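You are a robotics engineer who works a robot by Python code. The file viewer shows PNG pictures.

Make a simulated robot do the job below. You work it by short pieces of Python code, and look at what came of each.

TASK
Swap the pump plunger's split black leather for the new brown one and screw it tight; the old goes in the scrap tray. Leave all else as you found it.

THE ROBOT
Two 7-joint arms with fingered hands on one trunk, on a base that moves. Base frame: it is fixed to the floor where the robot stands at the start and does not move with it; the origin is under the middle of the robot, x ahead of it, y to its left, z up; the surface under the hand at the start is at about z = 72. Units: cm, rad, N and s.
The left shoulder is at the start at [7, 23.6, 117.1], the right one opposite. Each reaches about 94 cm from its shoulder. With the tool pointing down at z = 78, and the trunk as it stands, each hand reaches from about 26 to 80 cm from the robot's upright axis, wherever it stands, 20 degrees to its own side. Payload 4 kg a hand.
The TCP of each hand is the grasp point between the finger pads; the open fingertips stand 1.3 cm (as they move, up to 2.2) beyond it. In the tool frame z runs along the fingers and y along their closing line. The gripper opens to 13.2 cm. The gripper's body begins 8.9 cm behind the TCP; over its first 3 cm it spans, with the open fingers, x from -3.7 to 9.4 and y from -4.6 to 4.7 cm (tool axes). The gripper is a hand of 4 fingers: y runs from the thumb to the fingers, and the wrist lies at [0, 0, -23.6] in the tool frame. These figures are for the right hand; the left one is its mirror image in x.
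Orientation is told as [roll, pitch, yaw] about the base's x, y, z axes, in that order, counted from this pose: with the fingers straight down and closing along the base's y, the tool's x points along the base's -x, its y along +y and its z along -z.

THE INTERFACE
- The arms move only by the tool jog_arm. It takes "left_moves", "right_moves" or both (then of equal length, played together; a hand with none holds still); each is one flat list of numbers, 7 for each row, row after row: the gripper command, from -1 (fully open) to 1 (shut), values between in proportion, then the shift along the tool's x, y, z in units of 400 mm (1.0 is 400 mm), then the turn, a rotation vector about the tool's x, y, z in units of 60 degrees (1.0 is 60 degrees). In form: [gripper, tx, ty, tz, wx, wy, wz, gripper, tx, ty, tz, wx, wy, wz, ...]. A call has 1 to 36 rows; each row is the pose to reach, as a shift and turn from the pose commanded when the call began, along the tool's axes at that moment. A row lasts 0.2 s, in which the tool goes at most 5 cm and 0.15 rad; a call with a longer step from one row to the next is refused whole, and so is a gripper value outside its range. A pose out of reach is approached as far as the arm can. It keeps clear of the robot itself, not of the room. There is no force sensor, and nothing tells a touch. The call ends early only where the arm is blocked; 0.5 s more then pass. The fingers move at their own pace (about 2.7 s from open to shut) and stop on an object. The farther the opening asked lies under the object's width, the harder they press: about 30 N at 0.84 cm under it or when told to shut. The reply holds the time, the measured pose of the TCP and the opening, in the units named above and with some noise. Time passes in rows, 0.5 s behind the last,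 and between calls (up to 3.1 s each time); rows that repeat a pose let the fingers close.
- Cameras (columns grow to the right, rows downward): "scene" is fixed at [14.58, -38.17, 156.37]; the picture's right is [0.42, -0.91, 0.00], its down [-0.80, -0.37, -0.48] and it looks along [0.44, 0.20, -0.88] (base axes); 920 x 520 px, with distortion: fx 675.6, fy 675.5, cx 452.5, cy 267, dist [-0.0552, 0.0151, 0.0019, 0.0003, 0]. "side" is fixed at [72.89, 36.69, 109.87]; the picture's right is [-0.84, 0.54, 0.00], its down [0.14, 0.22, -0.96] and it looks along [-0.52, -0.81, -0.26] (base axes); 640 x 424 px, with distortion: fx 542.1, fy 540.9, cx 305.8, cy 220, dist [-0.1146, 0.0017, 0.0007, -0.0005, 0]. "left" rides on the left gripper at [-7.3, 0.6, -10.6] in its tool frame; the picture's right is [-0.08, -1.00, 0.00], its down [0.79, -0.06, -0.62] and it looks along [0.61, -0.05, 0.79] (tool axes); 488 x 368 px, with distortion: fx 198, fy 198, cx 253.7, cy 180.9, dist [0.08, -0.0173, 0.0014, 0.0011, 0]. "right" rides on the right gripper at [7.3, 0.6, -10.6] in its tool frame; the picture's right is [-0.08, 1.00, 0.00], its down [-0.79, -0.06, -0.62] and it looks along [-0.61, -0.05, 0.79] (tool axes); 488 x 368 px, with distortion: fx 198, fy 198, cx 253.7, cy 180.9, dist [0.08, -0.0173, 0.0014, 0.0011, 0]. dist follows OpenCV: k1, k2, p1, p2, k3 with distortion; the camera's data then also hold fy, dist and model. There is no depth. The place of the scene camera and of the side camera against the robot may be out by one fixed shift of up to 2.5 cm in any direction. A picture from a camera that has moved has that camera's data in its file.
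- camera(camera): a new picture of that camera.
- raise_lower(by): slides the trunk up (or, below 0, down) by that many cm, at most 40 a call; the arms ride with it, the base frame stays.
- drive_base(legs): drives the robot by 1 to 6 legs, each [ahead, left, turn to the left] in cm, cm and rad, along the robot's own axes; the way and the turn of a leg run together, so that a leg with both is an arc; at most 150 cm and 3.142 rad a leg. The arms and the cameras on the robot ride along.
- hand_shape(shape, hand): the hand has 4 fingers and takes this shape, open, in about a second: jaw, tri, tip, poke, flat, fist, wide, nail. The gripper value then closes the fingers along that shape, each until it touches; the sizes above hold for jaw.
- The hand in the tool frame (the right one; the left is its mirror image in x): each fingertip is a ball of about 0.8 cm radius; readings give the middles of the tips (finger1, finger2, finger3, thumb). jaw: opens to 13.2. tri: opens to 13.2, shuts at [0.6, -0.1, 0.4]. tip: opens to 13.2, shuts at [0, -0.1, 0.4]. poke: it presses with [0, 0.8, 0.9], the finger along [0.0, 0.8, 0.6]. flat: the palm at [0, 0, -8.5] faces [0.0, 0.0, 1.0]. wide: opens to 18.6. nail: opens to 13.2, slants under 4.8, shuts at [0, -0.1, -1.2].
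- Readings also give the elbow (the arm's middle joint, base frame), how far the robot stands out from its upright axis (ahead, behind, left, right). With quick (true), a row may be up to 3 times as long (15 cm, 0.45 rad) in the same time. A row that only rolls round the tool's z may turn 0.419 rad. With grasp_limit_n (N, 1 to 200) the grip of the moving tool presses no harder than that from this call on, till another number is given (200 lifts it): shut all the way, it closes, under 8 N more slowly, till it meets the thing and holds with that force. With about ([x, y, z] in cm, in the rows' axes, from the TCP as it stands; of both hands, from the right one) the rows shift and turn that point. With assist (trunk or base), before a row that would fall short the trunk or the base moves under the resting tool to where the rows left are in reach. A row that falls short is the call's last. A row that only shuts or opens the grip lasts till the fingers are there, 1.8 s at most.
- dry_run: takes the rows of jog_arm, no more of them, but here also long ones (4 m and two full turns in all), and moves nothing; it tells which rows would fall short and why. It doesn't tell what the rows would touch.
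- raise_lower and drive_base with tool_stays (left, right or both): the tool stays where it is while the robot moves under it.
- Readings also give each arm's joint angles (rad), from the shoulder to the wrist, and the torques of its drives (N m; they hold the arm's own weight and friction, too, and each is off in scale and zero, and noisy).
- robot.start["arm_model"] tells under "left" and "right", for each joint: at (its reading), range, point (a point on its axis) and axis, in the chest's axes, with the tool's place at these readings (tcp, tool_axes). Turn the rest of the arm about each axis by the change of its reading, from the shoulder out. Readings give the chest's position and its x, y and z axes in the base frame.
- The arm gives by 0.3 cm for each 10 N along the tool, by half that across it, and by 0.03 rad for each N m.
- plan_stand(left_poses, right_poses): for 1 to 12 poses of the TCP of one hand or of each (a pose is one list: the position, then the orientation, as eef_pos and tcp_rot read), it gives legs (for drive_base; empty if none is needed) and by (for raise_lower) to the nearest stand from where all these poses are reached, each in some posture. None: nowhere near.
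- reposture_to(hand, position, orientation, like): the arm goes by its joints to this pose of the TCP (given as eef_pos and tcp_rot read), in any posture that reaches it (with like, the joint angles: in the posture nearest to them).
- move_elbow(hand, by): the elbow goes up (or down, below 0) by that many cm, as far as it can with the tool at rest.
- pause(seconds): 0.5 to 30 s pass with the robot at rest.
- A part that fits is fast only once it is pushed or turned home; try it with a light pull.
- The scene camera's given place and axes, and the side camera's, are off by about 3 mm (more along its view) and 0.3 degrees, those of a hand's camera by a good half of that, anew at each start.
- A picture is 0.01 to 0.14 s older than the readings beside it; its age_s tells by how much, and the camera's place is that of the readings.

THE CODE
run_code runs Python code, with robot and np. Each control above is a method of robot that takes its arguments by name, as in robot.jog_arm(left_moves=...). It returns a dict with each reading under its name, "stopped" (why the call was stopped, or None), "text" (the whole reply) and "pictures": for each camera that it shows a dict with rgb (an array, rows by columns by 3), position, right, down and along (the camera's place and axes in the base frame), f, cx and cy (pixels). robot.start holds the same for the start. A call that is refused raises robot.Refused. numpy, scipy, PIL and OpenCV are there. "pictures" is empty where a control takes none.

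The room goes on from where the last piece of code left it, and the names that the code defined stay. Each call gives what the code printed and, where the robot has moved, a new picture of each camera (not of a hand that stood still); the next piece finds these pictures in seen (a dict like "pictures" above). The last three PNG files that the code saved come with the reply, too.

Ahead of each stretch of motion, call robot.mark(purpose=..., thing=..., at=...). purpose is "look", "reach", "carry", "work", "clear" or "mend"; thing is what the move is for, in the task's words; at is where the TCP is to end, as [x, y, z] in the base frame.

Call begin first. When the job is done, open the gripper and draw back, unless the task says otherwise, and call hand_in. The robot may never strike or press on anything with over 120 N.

Request:
begin()

```text
The code runs in /workdir/runs/start0.
time_s: 0.0
left_eef_pos: [48.47, 0.64, 100.52]
left_tcp_rot: [-0.001, 0.001, 0.0]
left_finger_gap: 13.18
left_shape: jaw
left_fingertips: [[-2.32, 7.42, 0.43], [0.02, 7.44, 0.45], [2.24, 7.44, 0.52], [-0.04, -7.63, 0.37]]
left_joint angles: [2.051, 0.208, -1.724, 1.695, -1.461, 0.457, -1.665]
left_joint torques: [20.18, 2.23, 8.31, -4.44, 0.03, 0.09, -0.03]
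left_elbow: [37.99, 27.98, 132.76]
right_eef_pos: [38.95, -48.6, 96.56]
right_tcp_rot: [0.001, 0.001, 0.0]
right_finger_gap: 13.19
right_shape: jaw
right_fingertips: [[2.33, 7.38, 0.38], [0.01, 7.34, 0.53], [-2.2, 7.4, 0.51], [0.0, -7.49, 0.4]]
right_joint angles: [-0.035, 2.049, 0.002, 2.033, -1.309, 0.405, 0.527]
right_joint torques: [9.11, 14.64, 6.4, -3.48, -0.11, -0.09, 0.01]
right_elbow: [10.91, -54.46, 132.84]
trunk travel left (down, up): [-65.0, 29.0]
robot x, y, heading: [-0.27, -0.08, -0.001]
stands out: [58.6, 28.8, 33.5, 62.8]
chest position: [0.4, -0.24, 117.0]
chest axes: [[1.0, 0.0, -0.003], [0.0, 1.0, 0.0017], [0.003, -0.0017, 1.0]]
at 0 s; pictures: scene, right, left, side
```

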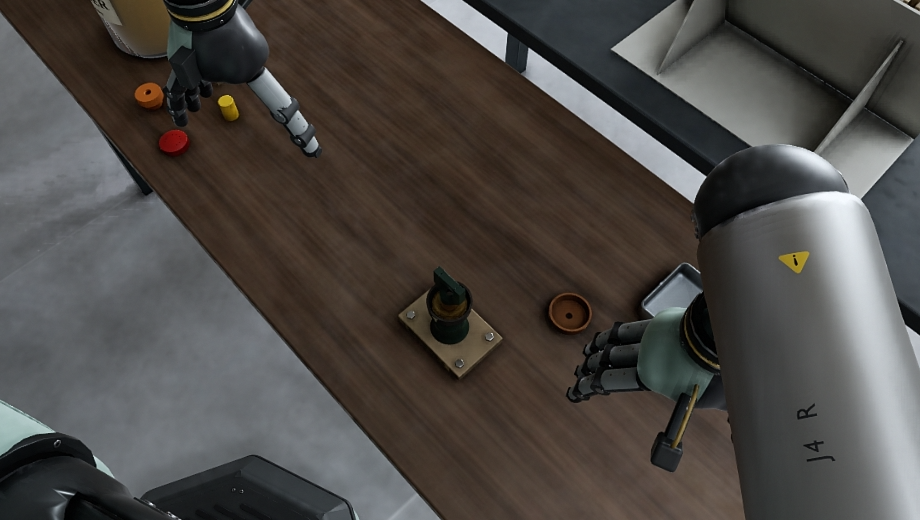

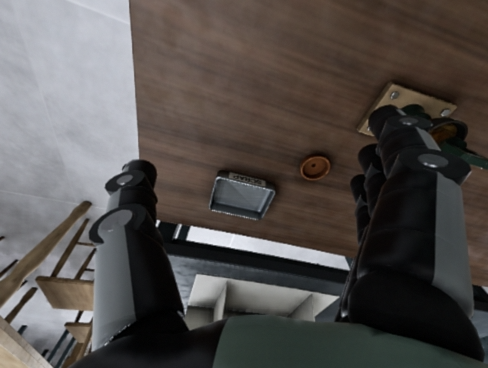

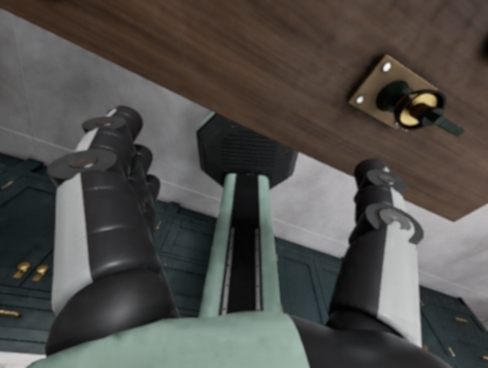

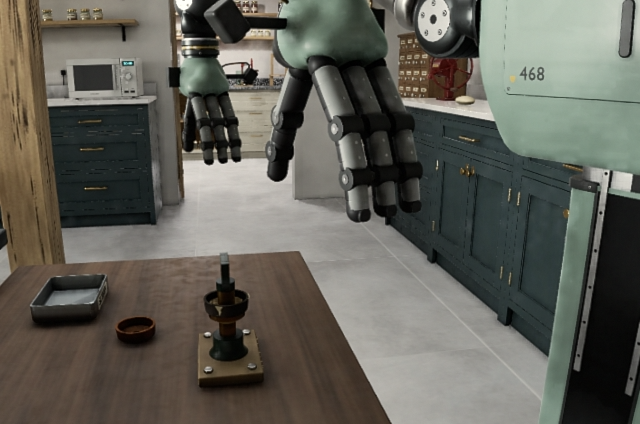

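```python
from PIL import Image
import cv2, json
P = robot.start['pictures']
print(robot.start.keys())
for k,v in P.items():
    print(k, {a:(b if a!='rgb' else b.shape) for a,b in v.items()})
def crop(pic, box, s, name):
    im = Image.fromarray(pic['rgb'].astype(np.uint8)).crop(box)
    im = im.resize((im.width*s, im.height*s), Image.BICUBIC)
    im.save(name)
crop(P['scene'], (380,240,620,400), 5, 'a.png')
crop(P['side'], (180,240,290,400), 7, 'b.png')
crop(P['left'], (330,40,488,160), 7, 'c.png')
print(robot.start['arm_model'])
```

```text
dict_keys(['stopped', 'text', 'time_s', 'left_eef_pos', 'left_tcp_rot', 'left_finger_gap', 'left_shape', 'left_fingertips', 'left_joint angles', 'left_joint torques', 'left_elbow', 'right_eef_pos', 'right_tcp_rot', 'right_finger_gap', 'right_shape', 'right_fingertips', 'right_joint angles', 'right_joint torques', 'right_elbow', 'trunk travel left (down, up)', 'robot x, y, heading', 'stands out', 'chest position', 'chest axes', 'pictures', 'arm_model'])
scene {'position': array([ 14.58, -38.17, 156.37]), 'right': array([ 0.4176, -0.9086,  0.    ]), 'down': array([-0.7963, -0.366 , -0.4816]), 'along': array([ 0.4376,  0.2011, -0.8764]), 'f': 675.6, 'cx': 452.5, 'cy': 267.0, 'fy': 675.5, 'dist': array([-0.0552,  0.0151,  0.0019,  0.0003,  0.    ]), 'model': 'radial', 'age_s': 0.08, 'rgb': (520, 920, 3)}
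right {'position': array([ 31.62, -48.05, 107.11]), 'right': array([0.0777, 0.997 , 0.0021]), 'down': array([ 0.7854, -0.0625,  0.6159]), 'along': array([ 0.6141, -0.0462, -0.7879]), 'f': 198.0, 'cx': 253.7, 'cy': 180.9, 'fy': 198.0, 'dist': array([ 0.08  , -0.0173,  0.0014,  0.0011,  0.    ]), 'model': 'radial', 'age_s': 0.107, 'rgb': (368, 488, 3)}
left {'position': array([ 55.88,   1.17, 111.11]), 'right': array([ 0.0783, -0.9969, -0.0012]), 'down': array([-0.7838, -0.0624,  0.6179]), 'along': array([-0.6161, -0.0474, -0.7862]), 'f': 198.0, 'cx': 253.7, 'cy': 180.9, 'fy': 198.0, 'dist': array([ 0.08  , -0.0173,  0.0014,  0.0011,  0.    ]), 'model': 'radial', 'age_s': 0.095, 'rgb': (368, 488, 3)}
side {'position': array([ 72.89,  36.69, 109.87]), 'right': array([-0.8431,  0.5378,  0.    ]), 'down': array([ 0.1421,  0.2227, -0.9645]), 'along': array([-0.5187, -0.8131, -0.2642]), 'f': 542.1, 'cx': 305.8, 'cy': 220.0, 'fy': 540.9, 'dist': array([-0.1146,  0.0017,  0.0007, -0.0005,  0.    ]), 'model': 'radial', 'age_s': 0.08, 'rgb': (424, 640, 3)}
{'left': {'at': [2.05129, 0.20787, -1.72491, 1.69541, -1.46032, 0.4578, -1.66487], 'range': [[-1.15192, 2.96706], [-0.40143, 2.56563], [-2.56563, 2.56563], [0.03491, 2.51327], [-1.46608, 1.46608], [-2.00713, 2.00713], [-3.00197, 3.00197]], 'point': [[6.65, 16.43, 0.02], [6.65, 23.75, 0.01], [15.68, 25.91, 4.74], [37.54, 27.91, 15.67], [44.32, 0.58, 14.39], [47.81, 0.89, 7.37], [47.83, 0.87, 1.87]], 'axis': [[0.0, -1.0, 0.0017], [-0.4649, 0.0015, 0.8854], [-0.8663, -0.2072, -0.4545], [0.4313, 0.1487, -0.8899], [-0.8909, -0.0854, -0.4461], [-0.094, 0.9956, -0.003], [-0.0049, 0.0026, 1.0]], 'slides': [False, False, False, False, False, False, False], 'tcp': [47.92, 0.83, -16.27], 'tool_axes': [[-1.0, 0.0, -0.0049], [0.0001, 1.0, -0.0026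], [0.0049, -0.0026, -1.0]]}, 'right': {'at': [-0.03473, 2.04867, 0.00122, 2.03418, -1.3097, 0.40561, 0.52639], 'range': [[-1.15192, 2.96706], [-0.40143, 2.56563], [-2.56563, 2.56563], [0.03491, 2.51327], [-1.46608, 1.46608], [-2.00713, 2.00713], [-3.00197, 3.00197]], 'point': [[6.65, -16.03, 0.08], [6.65, -23.35, 0.09], [6.8, -32.6, 4.89], [10.3, -54.17, 16.01], [36.61, -45.54, 10.72], [38.2, -48.23, 3.52], [38.23, -48.24, -1.98]], 'axis': [[0.0, -1.0, 0.0017], [-0.9995, 0.0001, 0.0317], [0.0146, -0.8872, 0.4611], [0.027, 0.4613, 0.8868], [0.4598, -0.7935, 0.3988], [0.8645, 0.5026, 0.0033], [0.0051, -0.0023, -1.0]], 'slides': [False, False, False, False, False, False, False], 'tcp': [38.32, -48.28, -20.11], 'tool_axes': [[-1.0, -0.0002, -0.0051], [-0.0002, 1.0, -0.0023], [0.0051, -0.0023, -1.0]]}}
at 0 s; pictures: a.png, b.png, c.png
```

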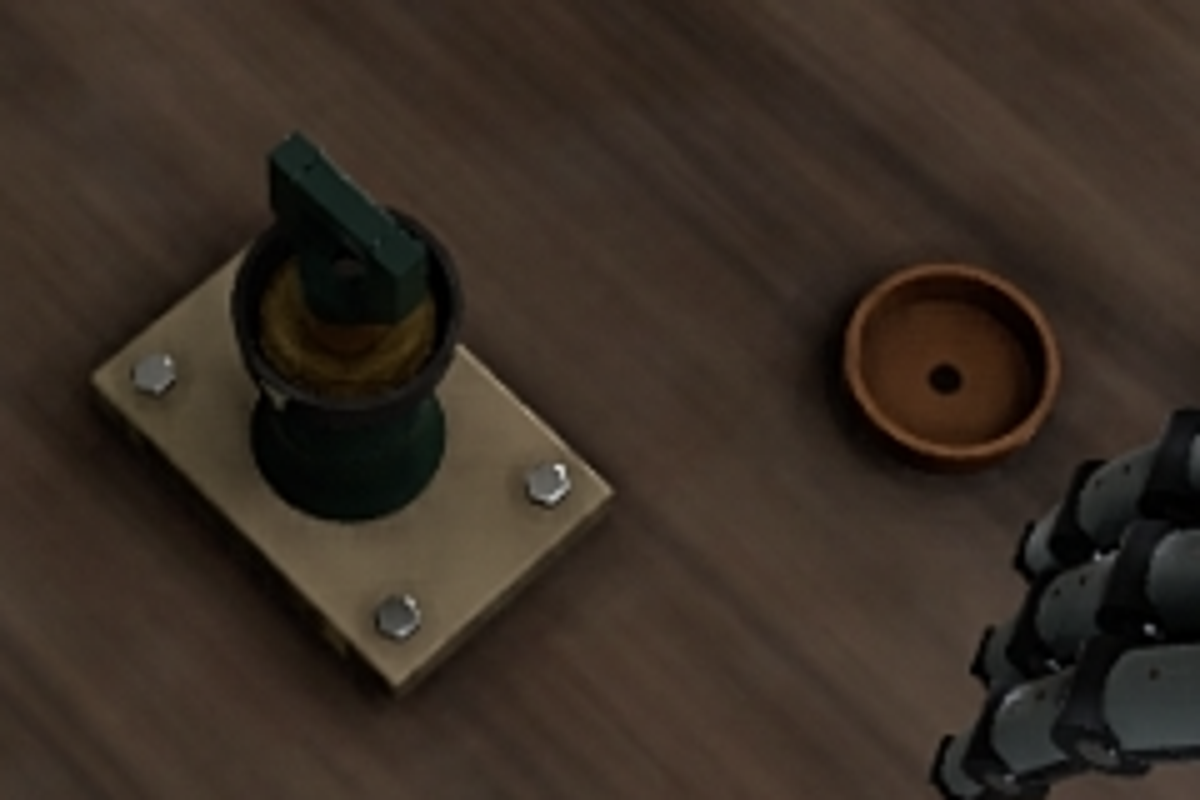

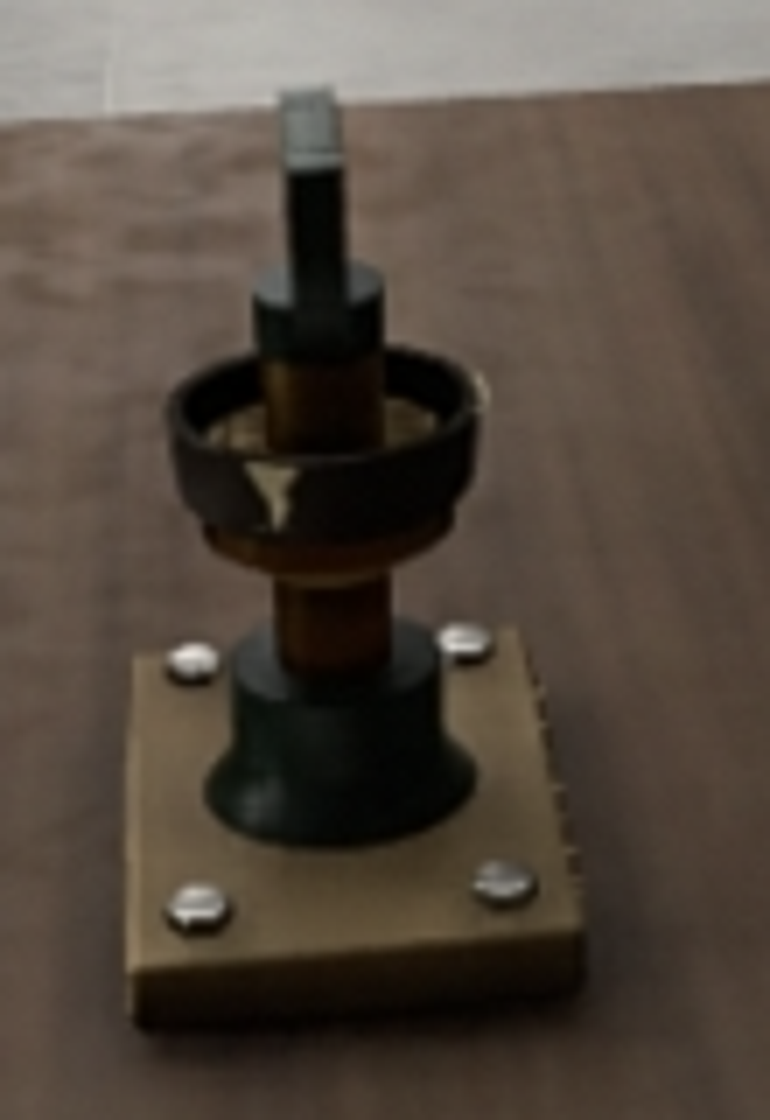

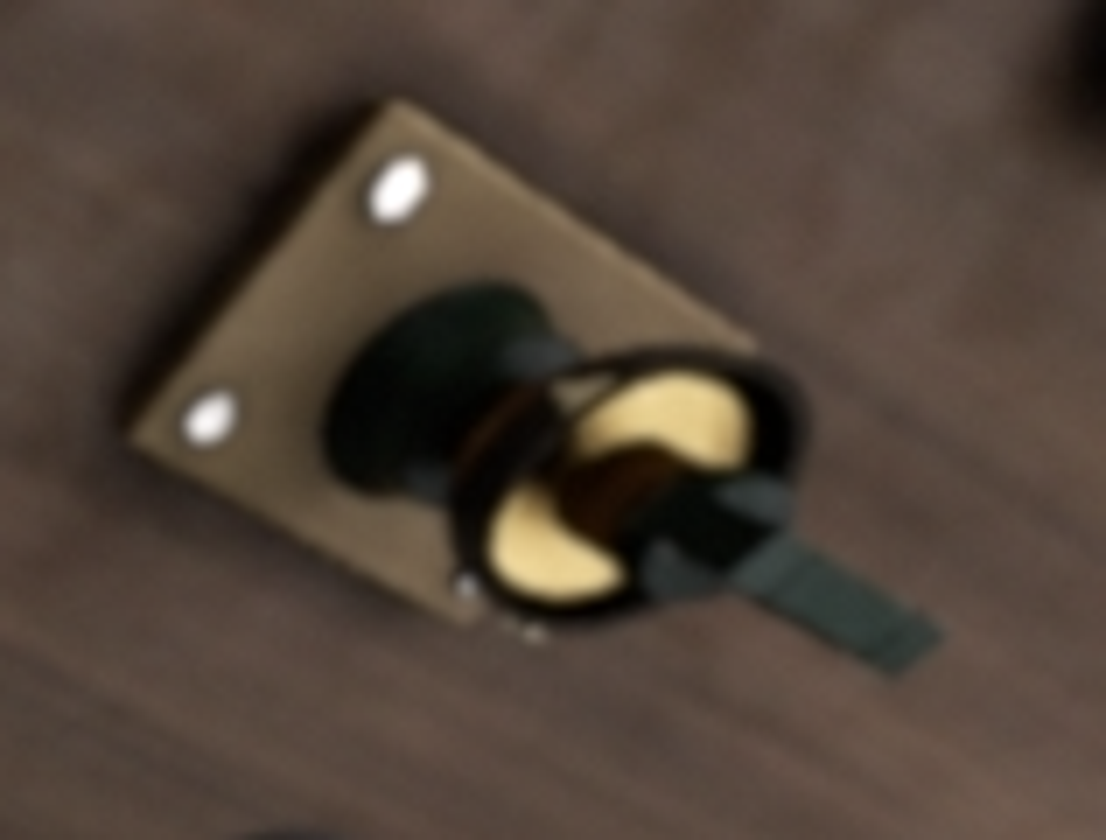

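```python
def avg(cam, n=8):
    ims=[];pos=[];R=[]
    for i in range(n):
        r = robot.camera(camera=cam)
        p = r['pictures'][cam]
        ims.append(p['rgb'].astype(float)); pos.append(p['position']); R.append([p['right'],p['down'],p['along']])
    q = dict(p); q['rgb']=np.mean(ims,0); q['position']=np.mean(pos,0)
    R=np.mean(R,0); q['right'],q['down'],q['along']=R
    return q
def crop(pic, box, s, name, gamma=1.0, grid=None):
    a = (np.clip(pic['rgb'],0,255)/255.)**gamma*255
    a = a[box[1]:box[3], box[0]:box[2]]
    im = cv2.resize(a.astype(np.float32), None, fx=s, fy=s, interpolation=cv2.INTER_CUBIC)
    im = np.clip(im,0,255).astype(np.uint8).copy()
    if grid:
        for x in range((box[0]//grid+1)*grid, box[2], grid):
            X=int((x-box[0]+0.5)*s); cv2.line(im,(X,0),(X,8),(255,255,0),1); cv2.putText(im,str(x),(X-12,20),0,0.4,(255,255,0),1)
        for y in range((box[1]//grid+1)*grid, box[3], grid):
            Y=int((y-box[1]+0.5)*s); cv2.line(im,(0,Y),(8,Y),(255,255,0),1); cv2.putText(im,str(y),(10,Y+4),0,0.4,(255,255,0),1)
    if name: Image.fromarray(im).save(name)
    return im
A0 = {c:avg(c) for c in ['scene','side','left','right']}
crop(A0['scene'], (390,255,510,385), 8, 'a.png', 0.55, 10)
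crop(A0['side'], (185,245,275,395), 8, 'b.png', 0.55, 10)
crop(A0['right'], (350,70,488,190), 8, 'c.png', 0.55, 10)
print(r['text'] if 'r' in dir() else '')
```

```text
at 0 s; pictures: a.png, b.png, c.png
```

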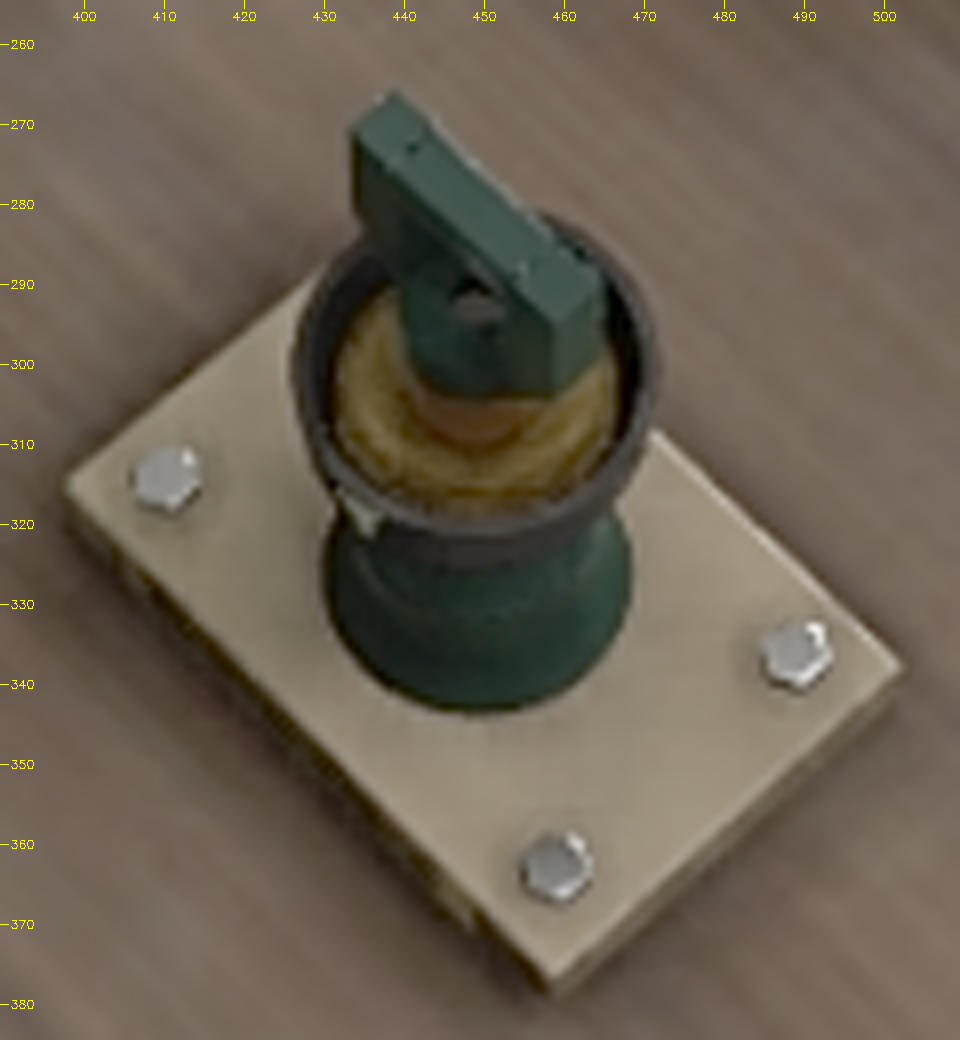

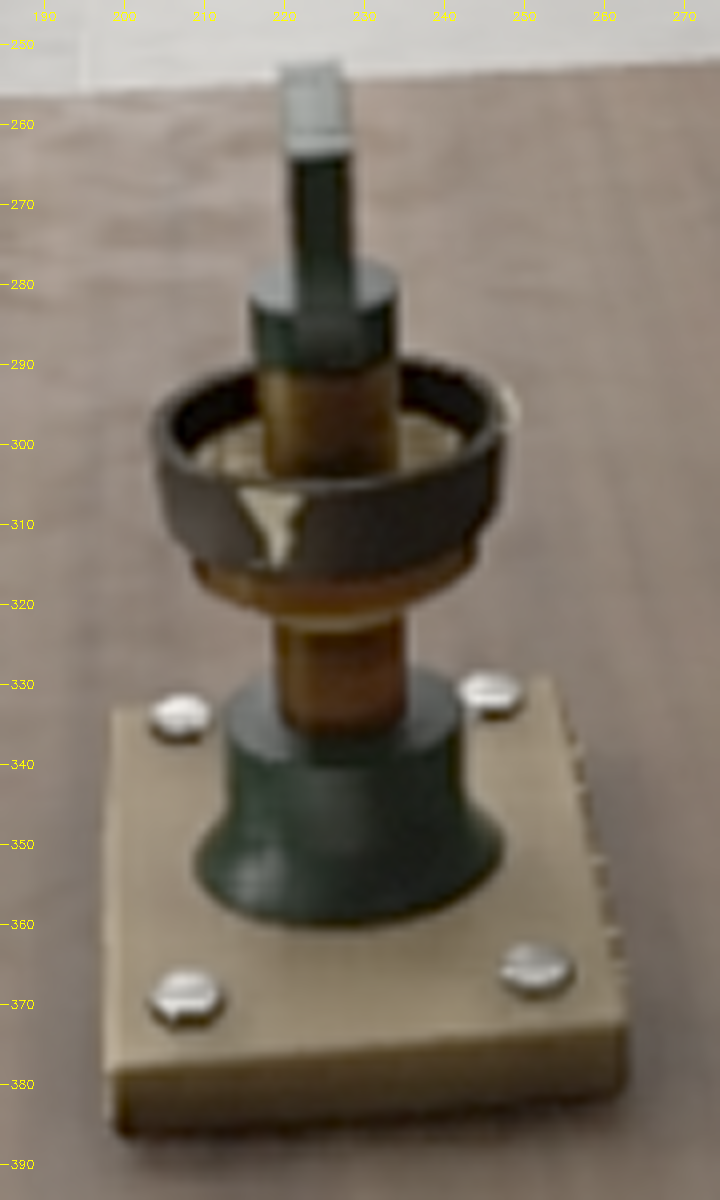

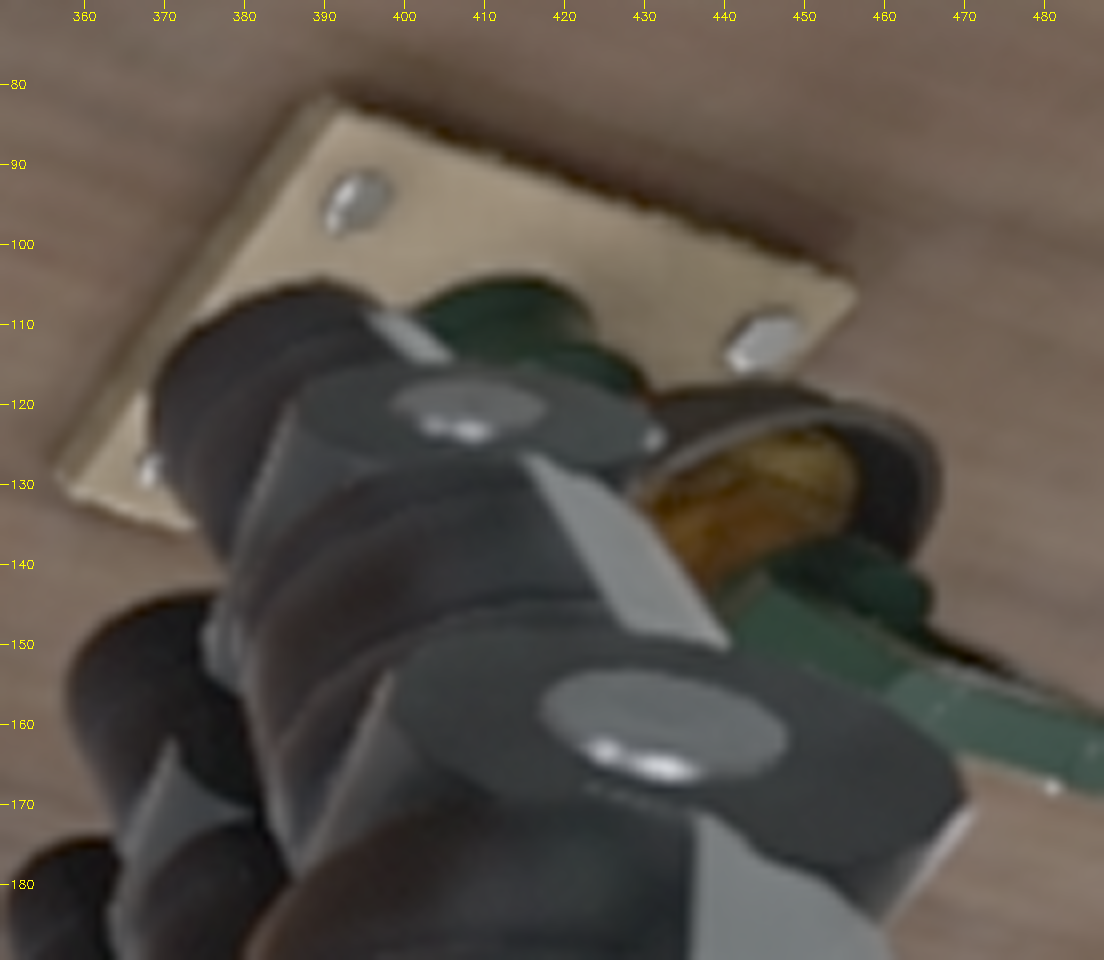

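```python
crop(A0['left'], (340,45,475,145), 8, 'a.png', 0.6, 10)
crop(A0['right'], (200,140,345,230), 8, 'b.png', 0.6, 10)
crop(A0['scene'], (535,250,715,345), 7, 'c.png', 0.6, 10)
```

```text
at 0 s; pictures: a.png, b.png, c.png
```

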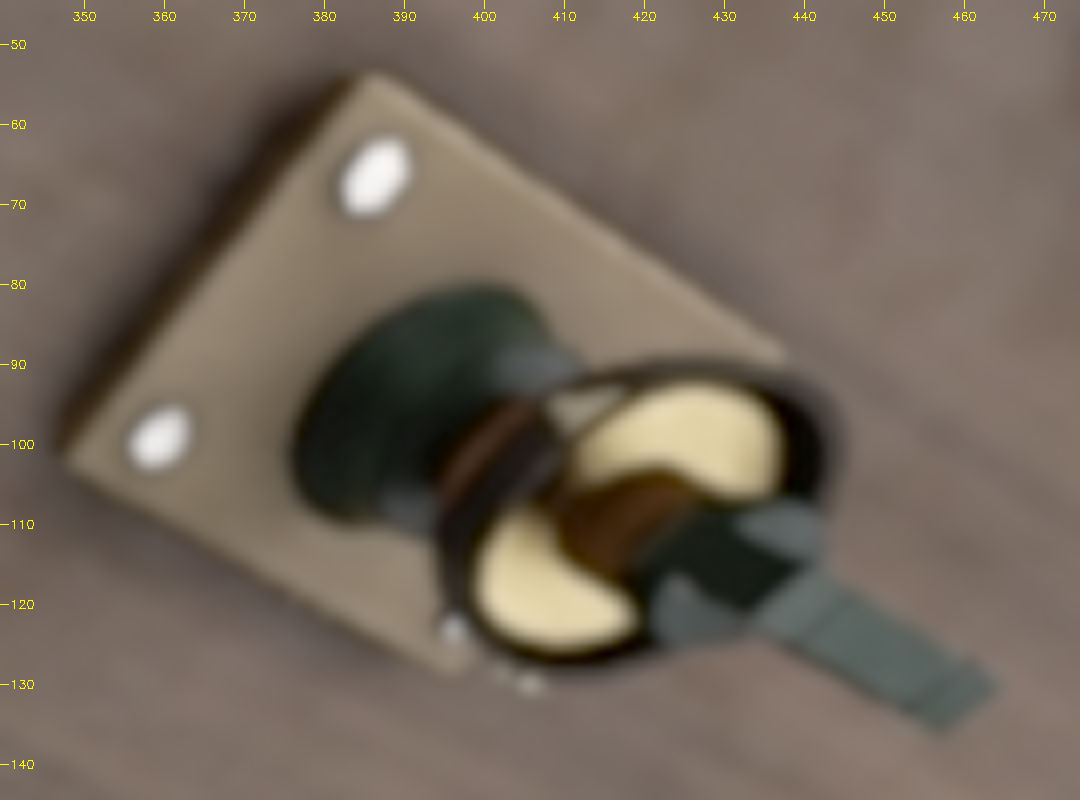

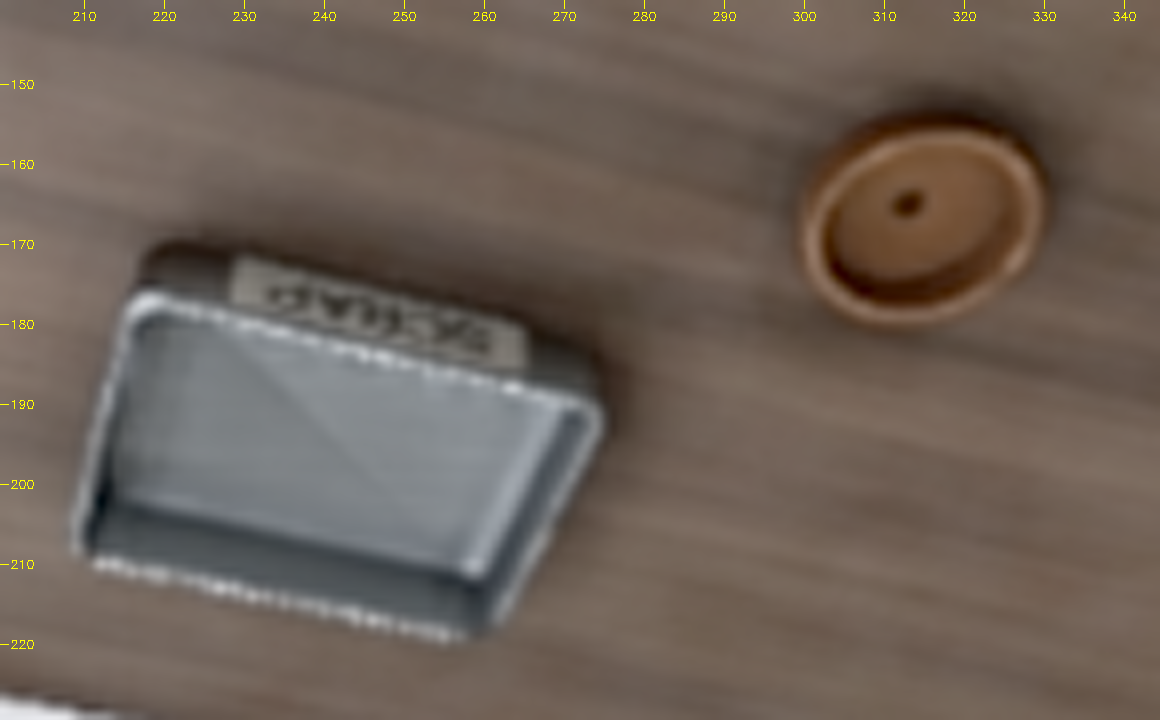

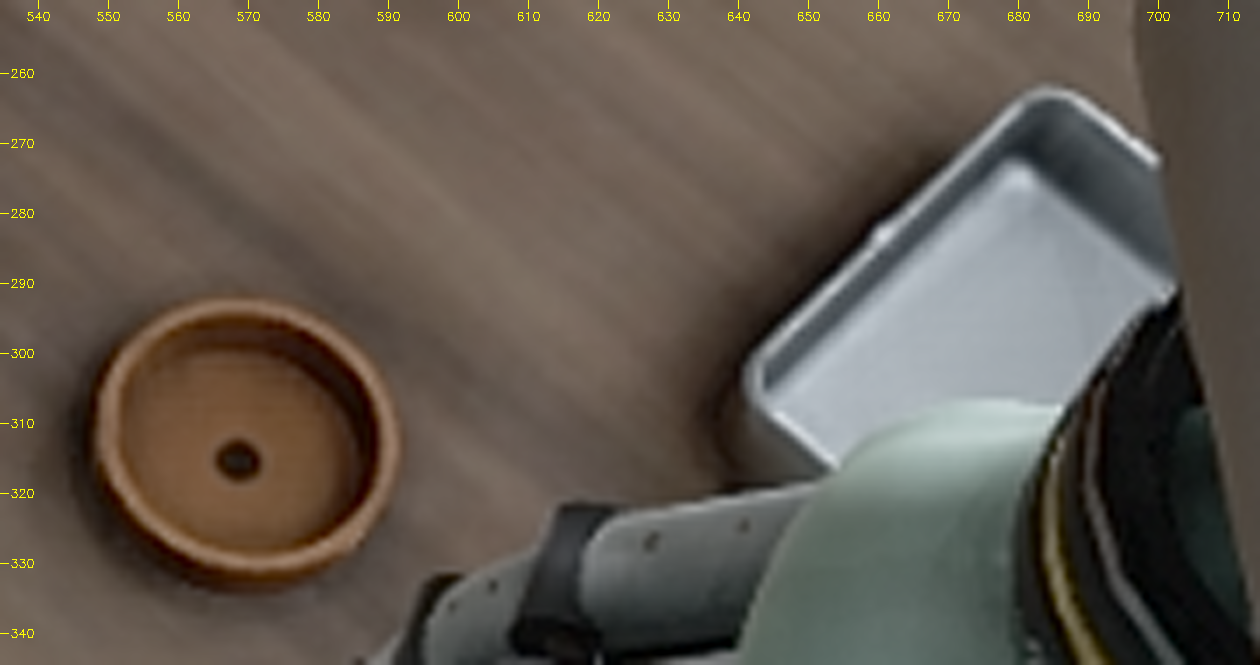

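```python
crop(A0['side'], (20,262,170,352), 8, 'a.png', 0.6, 10)
crop(A0['scene'], (60,0,340,170), 4, 'b.png', 0.7, 20)
```

```text
at 0 s; pictures: a.png, b.png
```

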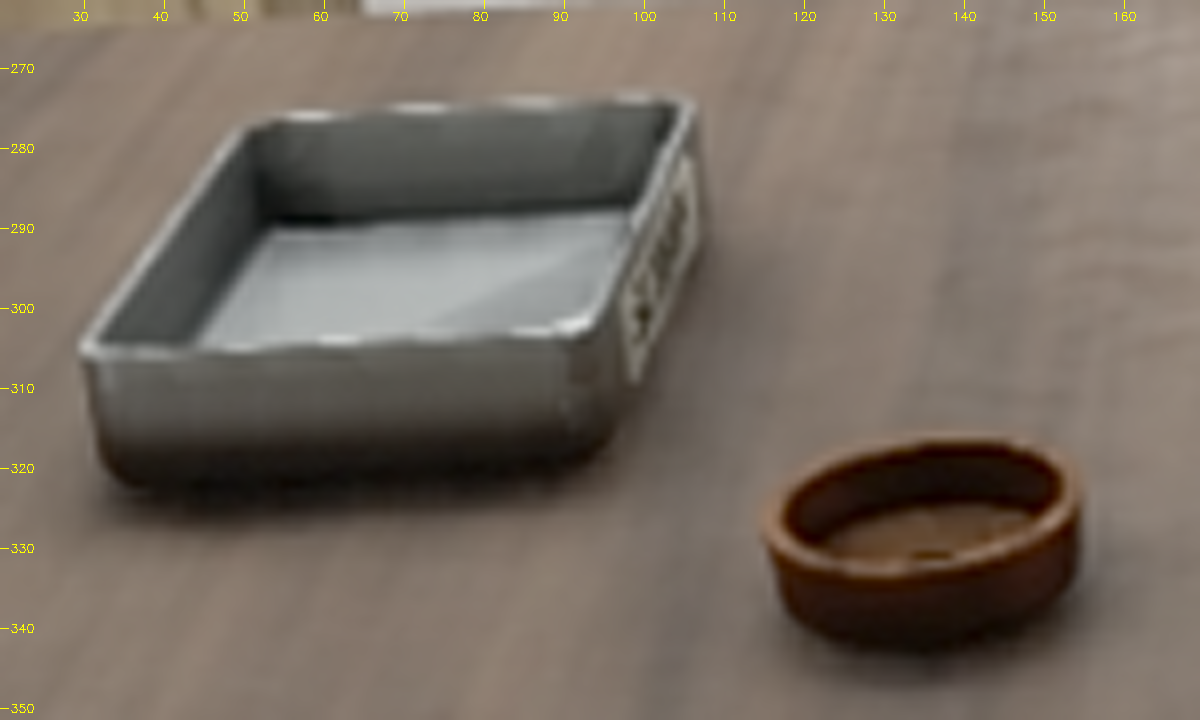

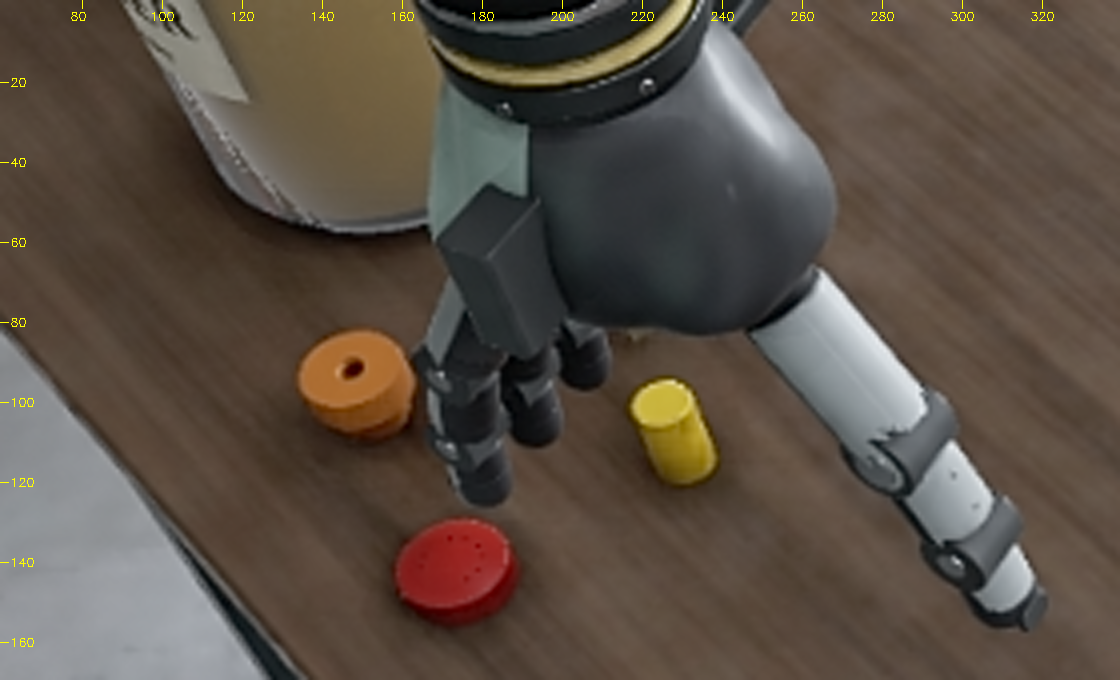

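```python
from scipy.optimize import least_squares
from scipy.spatial.transform import Rotation as Rot
np.set_printoptions(precision=3, suppress=True, linewidth=160)
def camR(p): return np.array([p['right'],p['down'],p['along']])
def proj(p, X):
    X=np.atleast_2d(np.array(X,float))
    c=(X-p['position'])@camR(p).T
    x=c[:,0]/c[:,2]; y=c[:,1]/c[:,2]
    k1,k2,p1,p2,k3=p['dist']; r2=x*x+y*y
    f=1+k1*r2+k2*r2**2+k3*r2**3
    xd=x*f+2*p1*x*y+p2*(r2+2*x*x); yd=y*f+p1*(r2+2*y*y)+2*p2*x*y
    return np.stack([p['f']*xd+p['cx'], p['fy']*yd+p['cy']],1)
def ray(p, uv):
    K=np.array([[p['f'],0,p['cx']],[0,p['fy'],p['cy']],[0,0,1]])
    n=cv2.undistortPointsIter(np.array([[uv]],float),K,np.array(p['dist']),None,None,(3,50,1e-9))[0,0]
    d=camR(p).T@np.array([n[0],n[1],1]); return d/np.linalg.norm(d)
def onz(p,uv,z):
    d=ray(p,uv); return p['position']+d*(z-p['position'][2])/d[2]
def tri(obs):
    A=np.zeros((3,3)); b=np.zeros(3)
    for p,uv in obs:
        d=ray(p,uv); M=np.eye(3)-np.outer(d,d); A+=M; b+=M@p['position']
    X=np.linalg.solve(A,b)
    return X
def adj(p,dp,dr):
    # dp, dr in the camera's own axes
    q=dict(p); R=camR(p)
    q['position']=p['position']+R.T@dp
    R2=Rot.from_rotvec(dr).as_matrix()@R
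    q['right'],q['down'],q['along']=R2
    return q
obs0={
 'A':{'scene':(410.3,314.2),'side':(251.3,365.3),'left':(359.4,99.2),'right':(445.2,112.2)},
 'B':{'scene':(459.1,362.7),'side':(245.9,330.8),'right':(394.2,94.8)},
 'C':{'scene':(489.0,336.2),'side':(207.2,333.7)},
 'D':{'side':(207.8,368.6),'left':(386.5,66.6)},
 'cA':{'scene':(397.6,315.0),'side':(262.6,372.0),'left':(347.3,101.7),'right':(456.7,106.0)},
 'cB':{'scene':(458.7,376.3),'side':(253.3,329.2),'right':(392.3,83.0)},
 'cC':{'scene':(502.3,337.7),'side':(198.6,333.0),'right':(358.0,130.8)},
 'cD':{'side':(198.2,378.2),'left':(386.3,53.3)},
 'hole':{'scene':(568.6,315.3),'side':(135.8,331.3),'right':(312.9,164.9)},
 'rim':{'scene':(569.8,312.0),'side':(134.9,324.6),'right':(314.9,167.8)},
 'wL':{'scene':(436.0,268.3),'side':(224.6,263.8),'left':(437.3,118.9)},
 'wR':{'scene':(461.6,292.2),'side':(223.2,252.4),'left':(460.7,133.5)},
}
cams=['scene','side','left','right']
names=list(obs0)
def unpack(x):
    sh=x[:3]; cs={}
    for i,c in enumerate(cams):
        q=adj(A0[c],x[3+6*i:6+6*i],x[6+6*i:9+6*i])
        if c in('scene','side'): q['position']=q['position']+sh
        cs[c]=q
    return sh,cs,dict(zip(names,x[27:].reshape(-1,3)))
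def res(x):
    sh,cs,X=unpack(x); r=[sh/1.5]
    for i,c in enumerate(cams):
        k=1 if c in('scene','side') else 0.6
        r+= [x[3+6*i:6+6*i]/(0.25*k), x[6+6*i:9+6*i]/(0.004*k)]
    for n in names:
        for c,uv in obs0[n].items(): r.append((proj(cs[c],X[n])[0]-uv)/0.5)
    r.append(np.array([X[n][2]-X['A'][2] for n in 'BCD'])/0.03)
    r.append(np.array([X['c'+n][2]-X['cA'][2] for n in 'BCD'])/0.03)
    return np.concatenate(r)
x0=np.concatenate([np.zeros(27)]+[tri([(A0[c],uv) for c,uv in obs0[n].items()]) for n in names])
s=least_squares(res,x0)
sh,cs,X=unpack(s.x)
print('shift',sh,'cost',s.cost); print(s.x[3:27].reshape(4,6))
for n in names: print(n,X[n],{c:np.round(proj(cs[c],X[n])[0]-uv,1).tolist() for c,uv in obs0[n].items()})
print('centre',np.mean([X[n] for n in 'ABCD'],0),np.mean([X['c'+n] for n in 'ABCD'],0))
cov=np.linalg.inv(s.jac.T@s.jac); print(np.sqrt(np.diag(cov))[[0,1,2,27,28,29]])
```

```text
shift [-0.261 -0.837 -0.571] cost 6.584288067346877
[[ 0.006  0.102 -0.097  0.001 -0.001  0.   ]
 [-0.075  0.075 -0.077  0.003 -0.    -0.001]
 [-0.001  0.094  0.11   0.002  0.     0.   ]
 [ 0.03   0.133  0.061  0.001  0.    -0.001]]
A [ 46.248 -18.233  73.792] {'scene': [0.1, -0.2], 'side': [0.2, -0.2], 'left': [-0.0, -0.0], 'right': [-0.1, -0.0]}
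B [ 42.673 -26.994  73.793] {'scene': [0.0, 0.2], 'side': [-0.2, 0.1], 'right': [0.1, 0.0]}
C [ 47.674 -29.03   73.796] {'scene': [0.0, 0.1], 'side': [-0.0, 0.1]}
D [ 51.248 -20.34   73.792] {'side': [-0.0, 0.0], 'left': [-0.0, 0.0]}
cA [ 45.565 -16.617  73.371] {'scene': [-0.1, -0.1], 'side': [-0.0, 0.3], 'left': [0.5, 0.2], 'right': [0.1, -0.1]}
cB [ 41.107 -27.635  73.37 ] {'scene': [-0.1, 0.2], 'side': [0.3, -0.1], 'right': [-0.1, 0.5]}
cC [ 48.361 -30.666  73.374] {'scene': [0.0, 0.2], 'side': [-0.2, 0.1], 'right': [0.2, -0.0]}
cD [ 52.889 -19.607  73.368] {'side': [-0.4, -0.2], 'left': [-0.3, 0.2]}
hole [ 55.516 -37.487  72.567] {'scene': [0.1, -0.1], 'side': [0.0, 0.0], 'right': [0.1, -0.2]}
rim [ 55.515 -37.451  73.673] {'scene': [-0.1, -0.3], 'side': [0.3, 0.0], 'right': [-0.4, -0.1]}
wL [ 47.759 -21.604  86.579] {'scene': [0.1, -0.0], 'side': [-0.1, -0.1], 'left': [-0.2, -0.0]}
wR [ 46.137 -25.58   86.579] {'scene': [-0.2, 0.1], 'side': [0.1, 0.0], 'left': [0.2, -0.1]}
centre [ 46.961 -23.649  73.793] [ 46.981 -23.631  73.371]
[0.293 0.316 0.316 0.137 0.149 0.183]
at 0 s; pictures: none, as the robot has not moved
```

```python
AX=np.array([46.96,-23.62])
def circ(c,z,r,n=90):
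    t=np.linspace(0,2*np.pi,n); return np.stack([c[0]+r*np.cos(t),c[1]+r*np.sin(t),np.full(n,z)],1)
def overlay(p,box,s,name,curves,gamma=0.55,grid=10):
    im=crop(p,box,s,None,gamma,grid)
    cols=[(255,0,0),(0,255,0),(0,160,255),(255,255,0),(255,0,255),(0,255,255)]
    for i,c in enumerate(curves):
        uv=(proj(p,c)-np.array(box[:2])+0.5)*s
        for u in uv: cv2.circle(im,(int(u[0]),int(u[1])),1,cols[i%6],-1)
    if name: Image.fromarray(im).save(name)
    return im
def rz(p,uv,c=AX):
    # silhouette point -> radius, height at the closest approach to the axis
    d=ray(p,uv); o=p['position']; t=((c-o[:2])@d[:2])/(d[:2]@d[:2]); X=o+t*d
    n=np.array([d[1],-d[0]]); n/=np.linalg.norm(n)
    return round(float((X[:2]-c)@n),2), round(float(X[2]),2)
S=cs['side']
for n,uv in {'rimL':(203.5,298),'rimR':(248,296),'cupbotL':(205.5,309),'cupbotR':(246.5,307),'seatL':(208.6,315),'seatR':(244.2,313),'bossL':(217.2,296),'bossR':(234.3,296),'greenL':(215.7,281.5),'greenR':(234.3,280.5),'greenbL':(216,288),'stemL':(219,328),'stemR':(235.3,328),'holdL':(212.5,335),'holdR':(242.5,333.5),'wingL':(220.5,270),'wingR':(228.5,270)}.items(): print(n,rz(S,uv))
cur=[circ(AX,80.35,2.85),circ(AX,78.85,2.65),circ(AX,82.8,1.2),circ(AX,81.8,1.2),circ(AX,79.7,2.15),circ(AX,73.37,2.55)]
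overlay(cs['side'],(185,245,275,365),9,'a.png',cur)
overlay(cs['scene'],(410,255,490,350),10,'b.png',cur)
overlay(cs['left'],(365,70,475,145),10,'c.png',cur)
print(onz(cs['side'],(200,386.5),72.0), X['cD'])
for z in (71.8,72,72.2): print(z,proj(cs['side'],[[52.889,-19.607,z],[45.565,-16.617,z]]))
```

```text
rimL (-2.8, 81.34)
rimR (2.87, 81.25)
cupbotL (-2.63, 79.78)
cupbotR (2.63, 79.71)
seatL (-2.28, 78.9)
seatR (2.3, 78.86)
bossL (-1.05, 81.46)
bossR (1.12, 81.32)
greenL (-1.15, 83.46)
greenR (1.2, 83.45)
greenbL (-1.15, 82.57)
stemL (-1.05, 76.92)
stemR (1.07, 76.76)
holdL (-1.94, 75.99)
holdR (1.98, 75.91)
wingL (-0.47, 84.97)
wingR (0.53, 84.92)
[ 52.641 -19.756  72.   ] [ 52.889 -19.607  73.368]
71.8 [[198.681 389.09 ]
 [262.918 383.29 ]]
72 [[198.573 387.687]
 [262.875 381.903]]
72.2 [[198.465 386.282]
 [262.832 380.513]]
at 0 s; pictures: a.png, b.png, c.png
```

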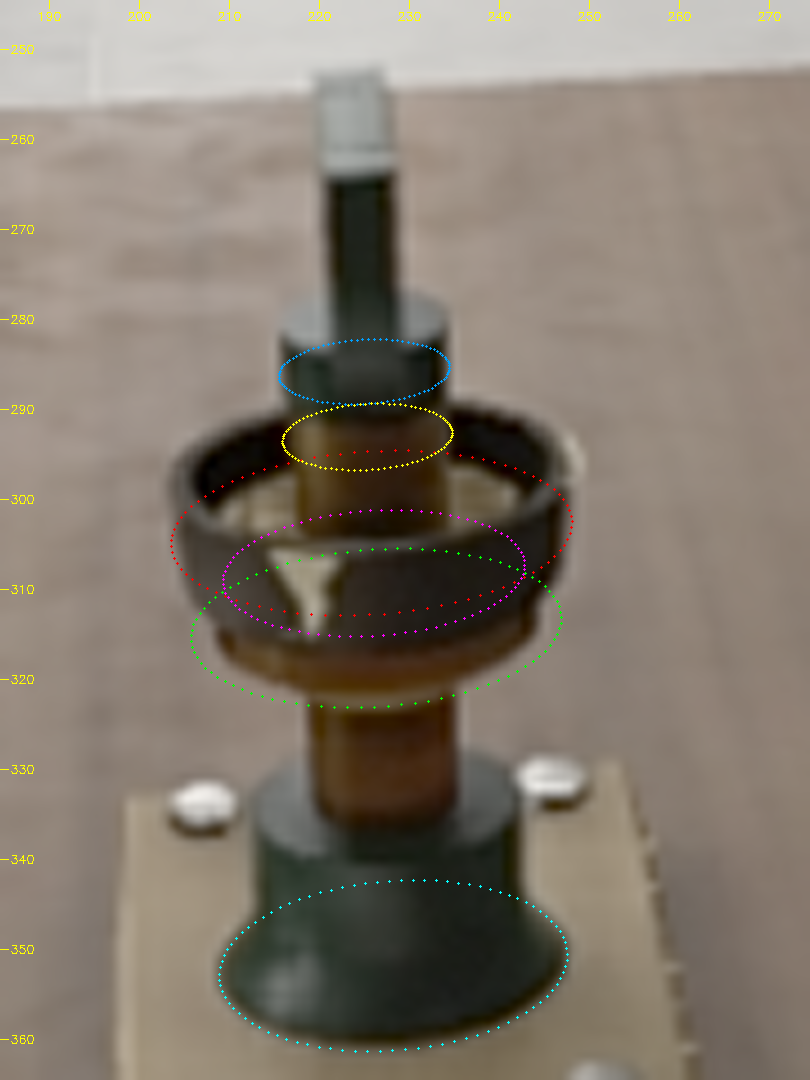

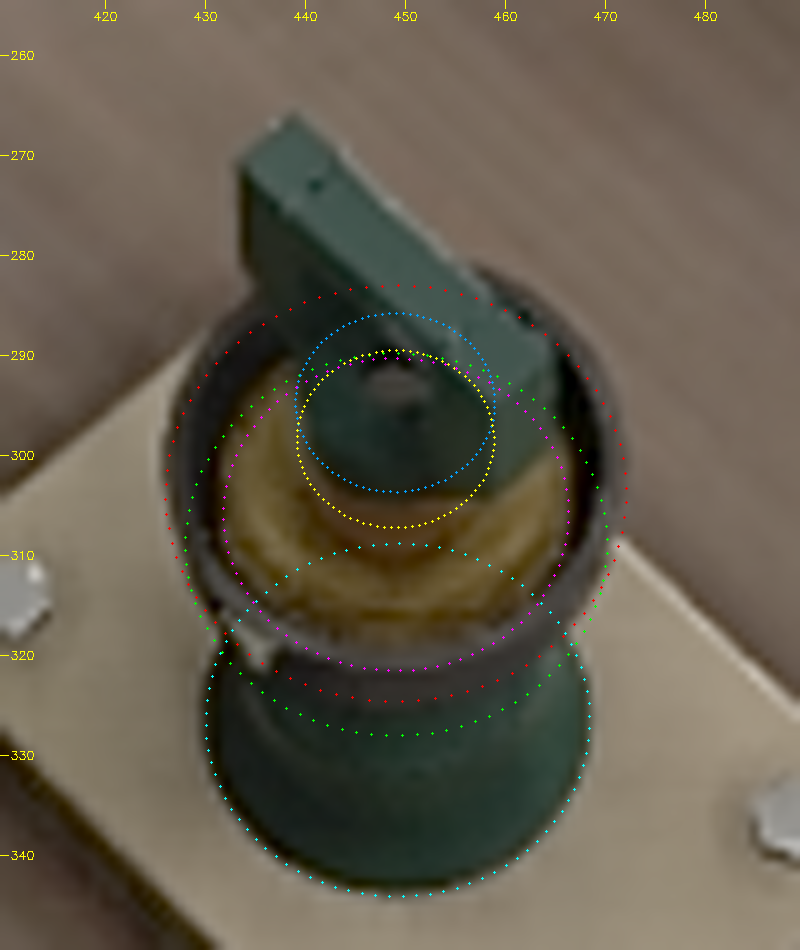

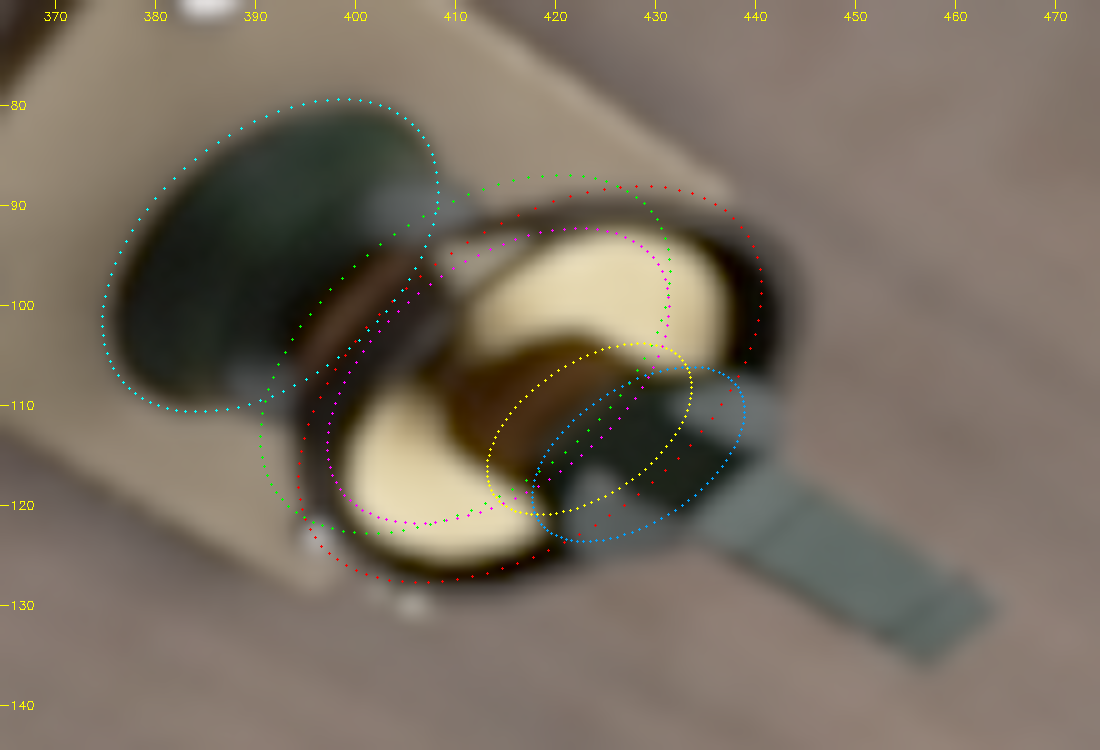

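```python
wa=np.radians(67.8); wd=np.array([np.cos(wa),np.sin(wa),0]); wn=np.array([np.sin(wa),-np.cos(wa),0])
def rectify(p,O,U,V,ur,vr,s,name,gamma=0.5):
    us=np.arange(ur[0],ur[1],1/s); vs=np.arange(vr[1],vr[0],-1/s)
    uu,vv=np.meshgrid(us,vs)
    Pts=np.array(O)+uu.reshape(-1,1)*np.array(U)+vv.reshape(-1,1)*np.array(V)
    uv=proj(p,Pts).astype(np.float32)
    a=((np.clip(p['rgb'],0,255)/255.)**gamma*255).astype(np.float32)
    im=np.clip(cv2.remap(a,uv[:,0].reshape(uu.shape),uv[:,1].reshape(uu.shape),cv2.INTER_CUBIC),0,255).astype(np.uint8).copy()
    for u in range(int(np.ceil(ur[0])),int(np.floor(ur[1]))+1):
        Xp=int((u-ur[0])*s); cv2.line(im,(Xp,0),(Xp,10),(255,255,0),1); cv2.putText(im,str(u),(Xp-8,24),0,0.45,(255,255,0),1)
    for v in range(int(np.ceil(vr[0])),int(np.floor(vr[1]))+1):
        Y=int((vr[1]-v)*s); cv2.line(im,(0,Y),(10,Y),(255,255,0),1); cv2.putText(im,str(v),(12,Y+4),0,0.45,(255,255,0),1)
    if name: Image.fromarray(im).save(name)
    return im
big=avg('scene',24); SC=dict(cs['scene']); SC['rgb']=big['rgb']
rectify(SC,np.array([AX[0],AX[1],0])-0.5*wn,-wd,[0,0,1],(-3.5,3.5),(81,88),110,'a.png',0.4)
print(robot.start['text'])
print(robot.plan_stand(left_poses=[[46.96,-23.62,86,0,0,a] for a in (-1.96,1.18)], right_poses=[[46.96,-23.62,81,0,0,0],[55.5,-37.5,73.5,0,0,0],[63,-50,75,0,0,0]]))
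for uv in [(30,305),(93,303),(106,274),(50,277)]: print(onz(cs['side'],uv,74.9))
for uv in [(215.5,176),(275,190),(261,220),(208.5,209)]: print(onz(cs['right'],uv,74.9))
for uv in [(684,261),(640,303)]: print(onz(cs['scene'],uv,74.9))
```

```text
time_s: 0.0
left_eef_pos: [48.47, 0.64, 100.52]
left_tcp_rot: [-0.001, 0.001, 0.0]
left_finger_gap: 13.18
left_shape: jaw
left_fingertips: [[-2.32, 7.42, 0.43], [0.02, 7.44, 0.45], [2.24, 7.44, 0.52], [-0.04, -7.63, 0.37]]
left_joint angles: [2.051, 0.208, -1.724, 1.695, -1.461, 0.457, -1.665]
left_joint torques: [20.18, 2.23, 8.31, -4.44, 0.03, 0.09, -0.03]
left_elbow: [37.99, 27.98, 132.76]
right_eef_pos: [38.95, -48.6, 96.56]
right_tcp_rot: [0.001, 0.001, 0.0]
right_finger_gap: 13.19
right_shape: jaw
right_fingertips: [[2.33, 7.38, 0.38], [0.01, 7.34, 0.53], [-2.2, 7.4, 0.51], [0.0, -7.49, 0.4]]
right_joint angles: [-0.035, 2.049, 0.002, 2.033, -1.309, 0.405, 0.527]
right_joint torques: [9.11, 14.64, 6.4, -3.48, -0.11, -0.09, 0.01]
right_elbow: [10.91, -54.46, 132.84]
trunk travel left (down, up): [-65.0, 29.0]
robot x, y, heading: [-0.27, -0.08, -0.001]
stands out: [58.6, 28.8, 33.5, 62.8]
chest position: [0.4, -0.24, 117.0]
chest axes: [[1.0, 0.0, -0.003], [0.0, 1.0, 0.0017], [0.003, -0.0017, 1.0]]
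{'stopped': None, 'text': 'legs: [[7.5, -7.5, 0.0]]\nby: 0.0', 'legs': [[7.5, -7.5, 0.0]], 'by': 0.0, 'pictures': {}}
[ 68.566 -50.052  74.9  ]
[ 59.724 -45.746  74.9  ]
[ 55.02  -57.486  74.9  ]
[ 64.029 -61.223  74.9  ]
[ 55.066 -57.533  74.9  ]
[ 59.785 -45.573  74.9  ]
[ 69.151 -49.108  74.9  ]
[ 64.321 -60.99   74.9  ]
[ 68.788 -49.262  74.9  ]
[ 60.022 -45.588  74.9  ]
at 0 s; pictures: scene, side, a.png
```

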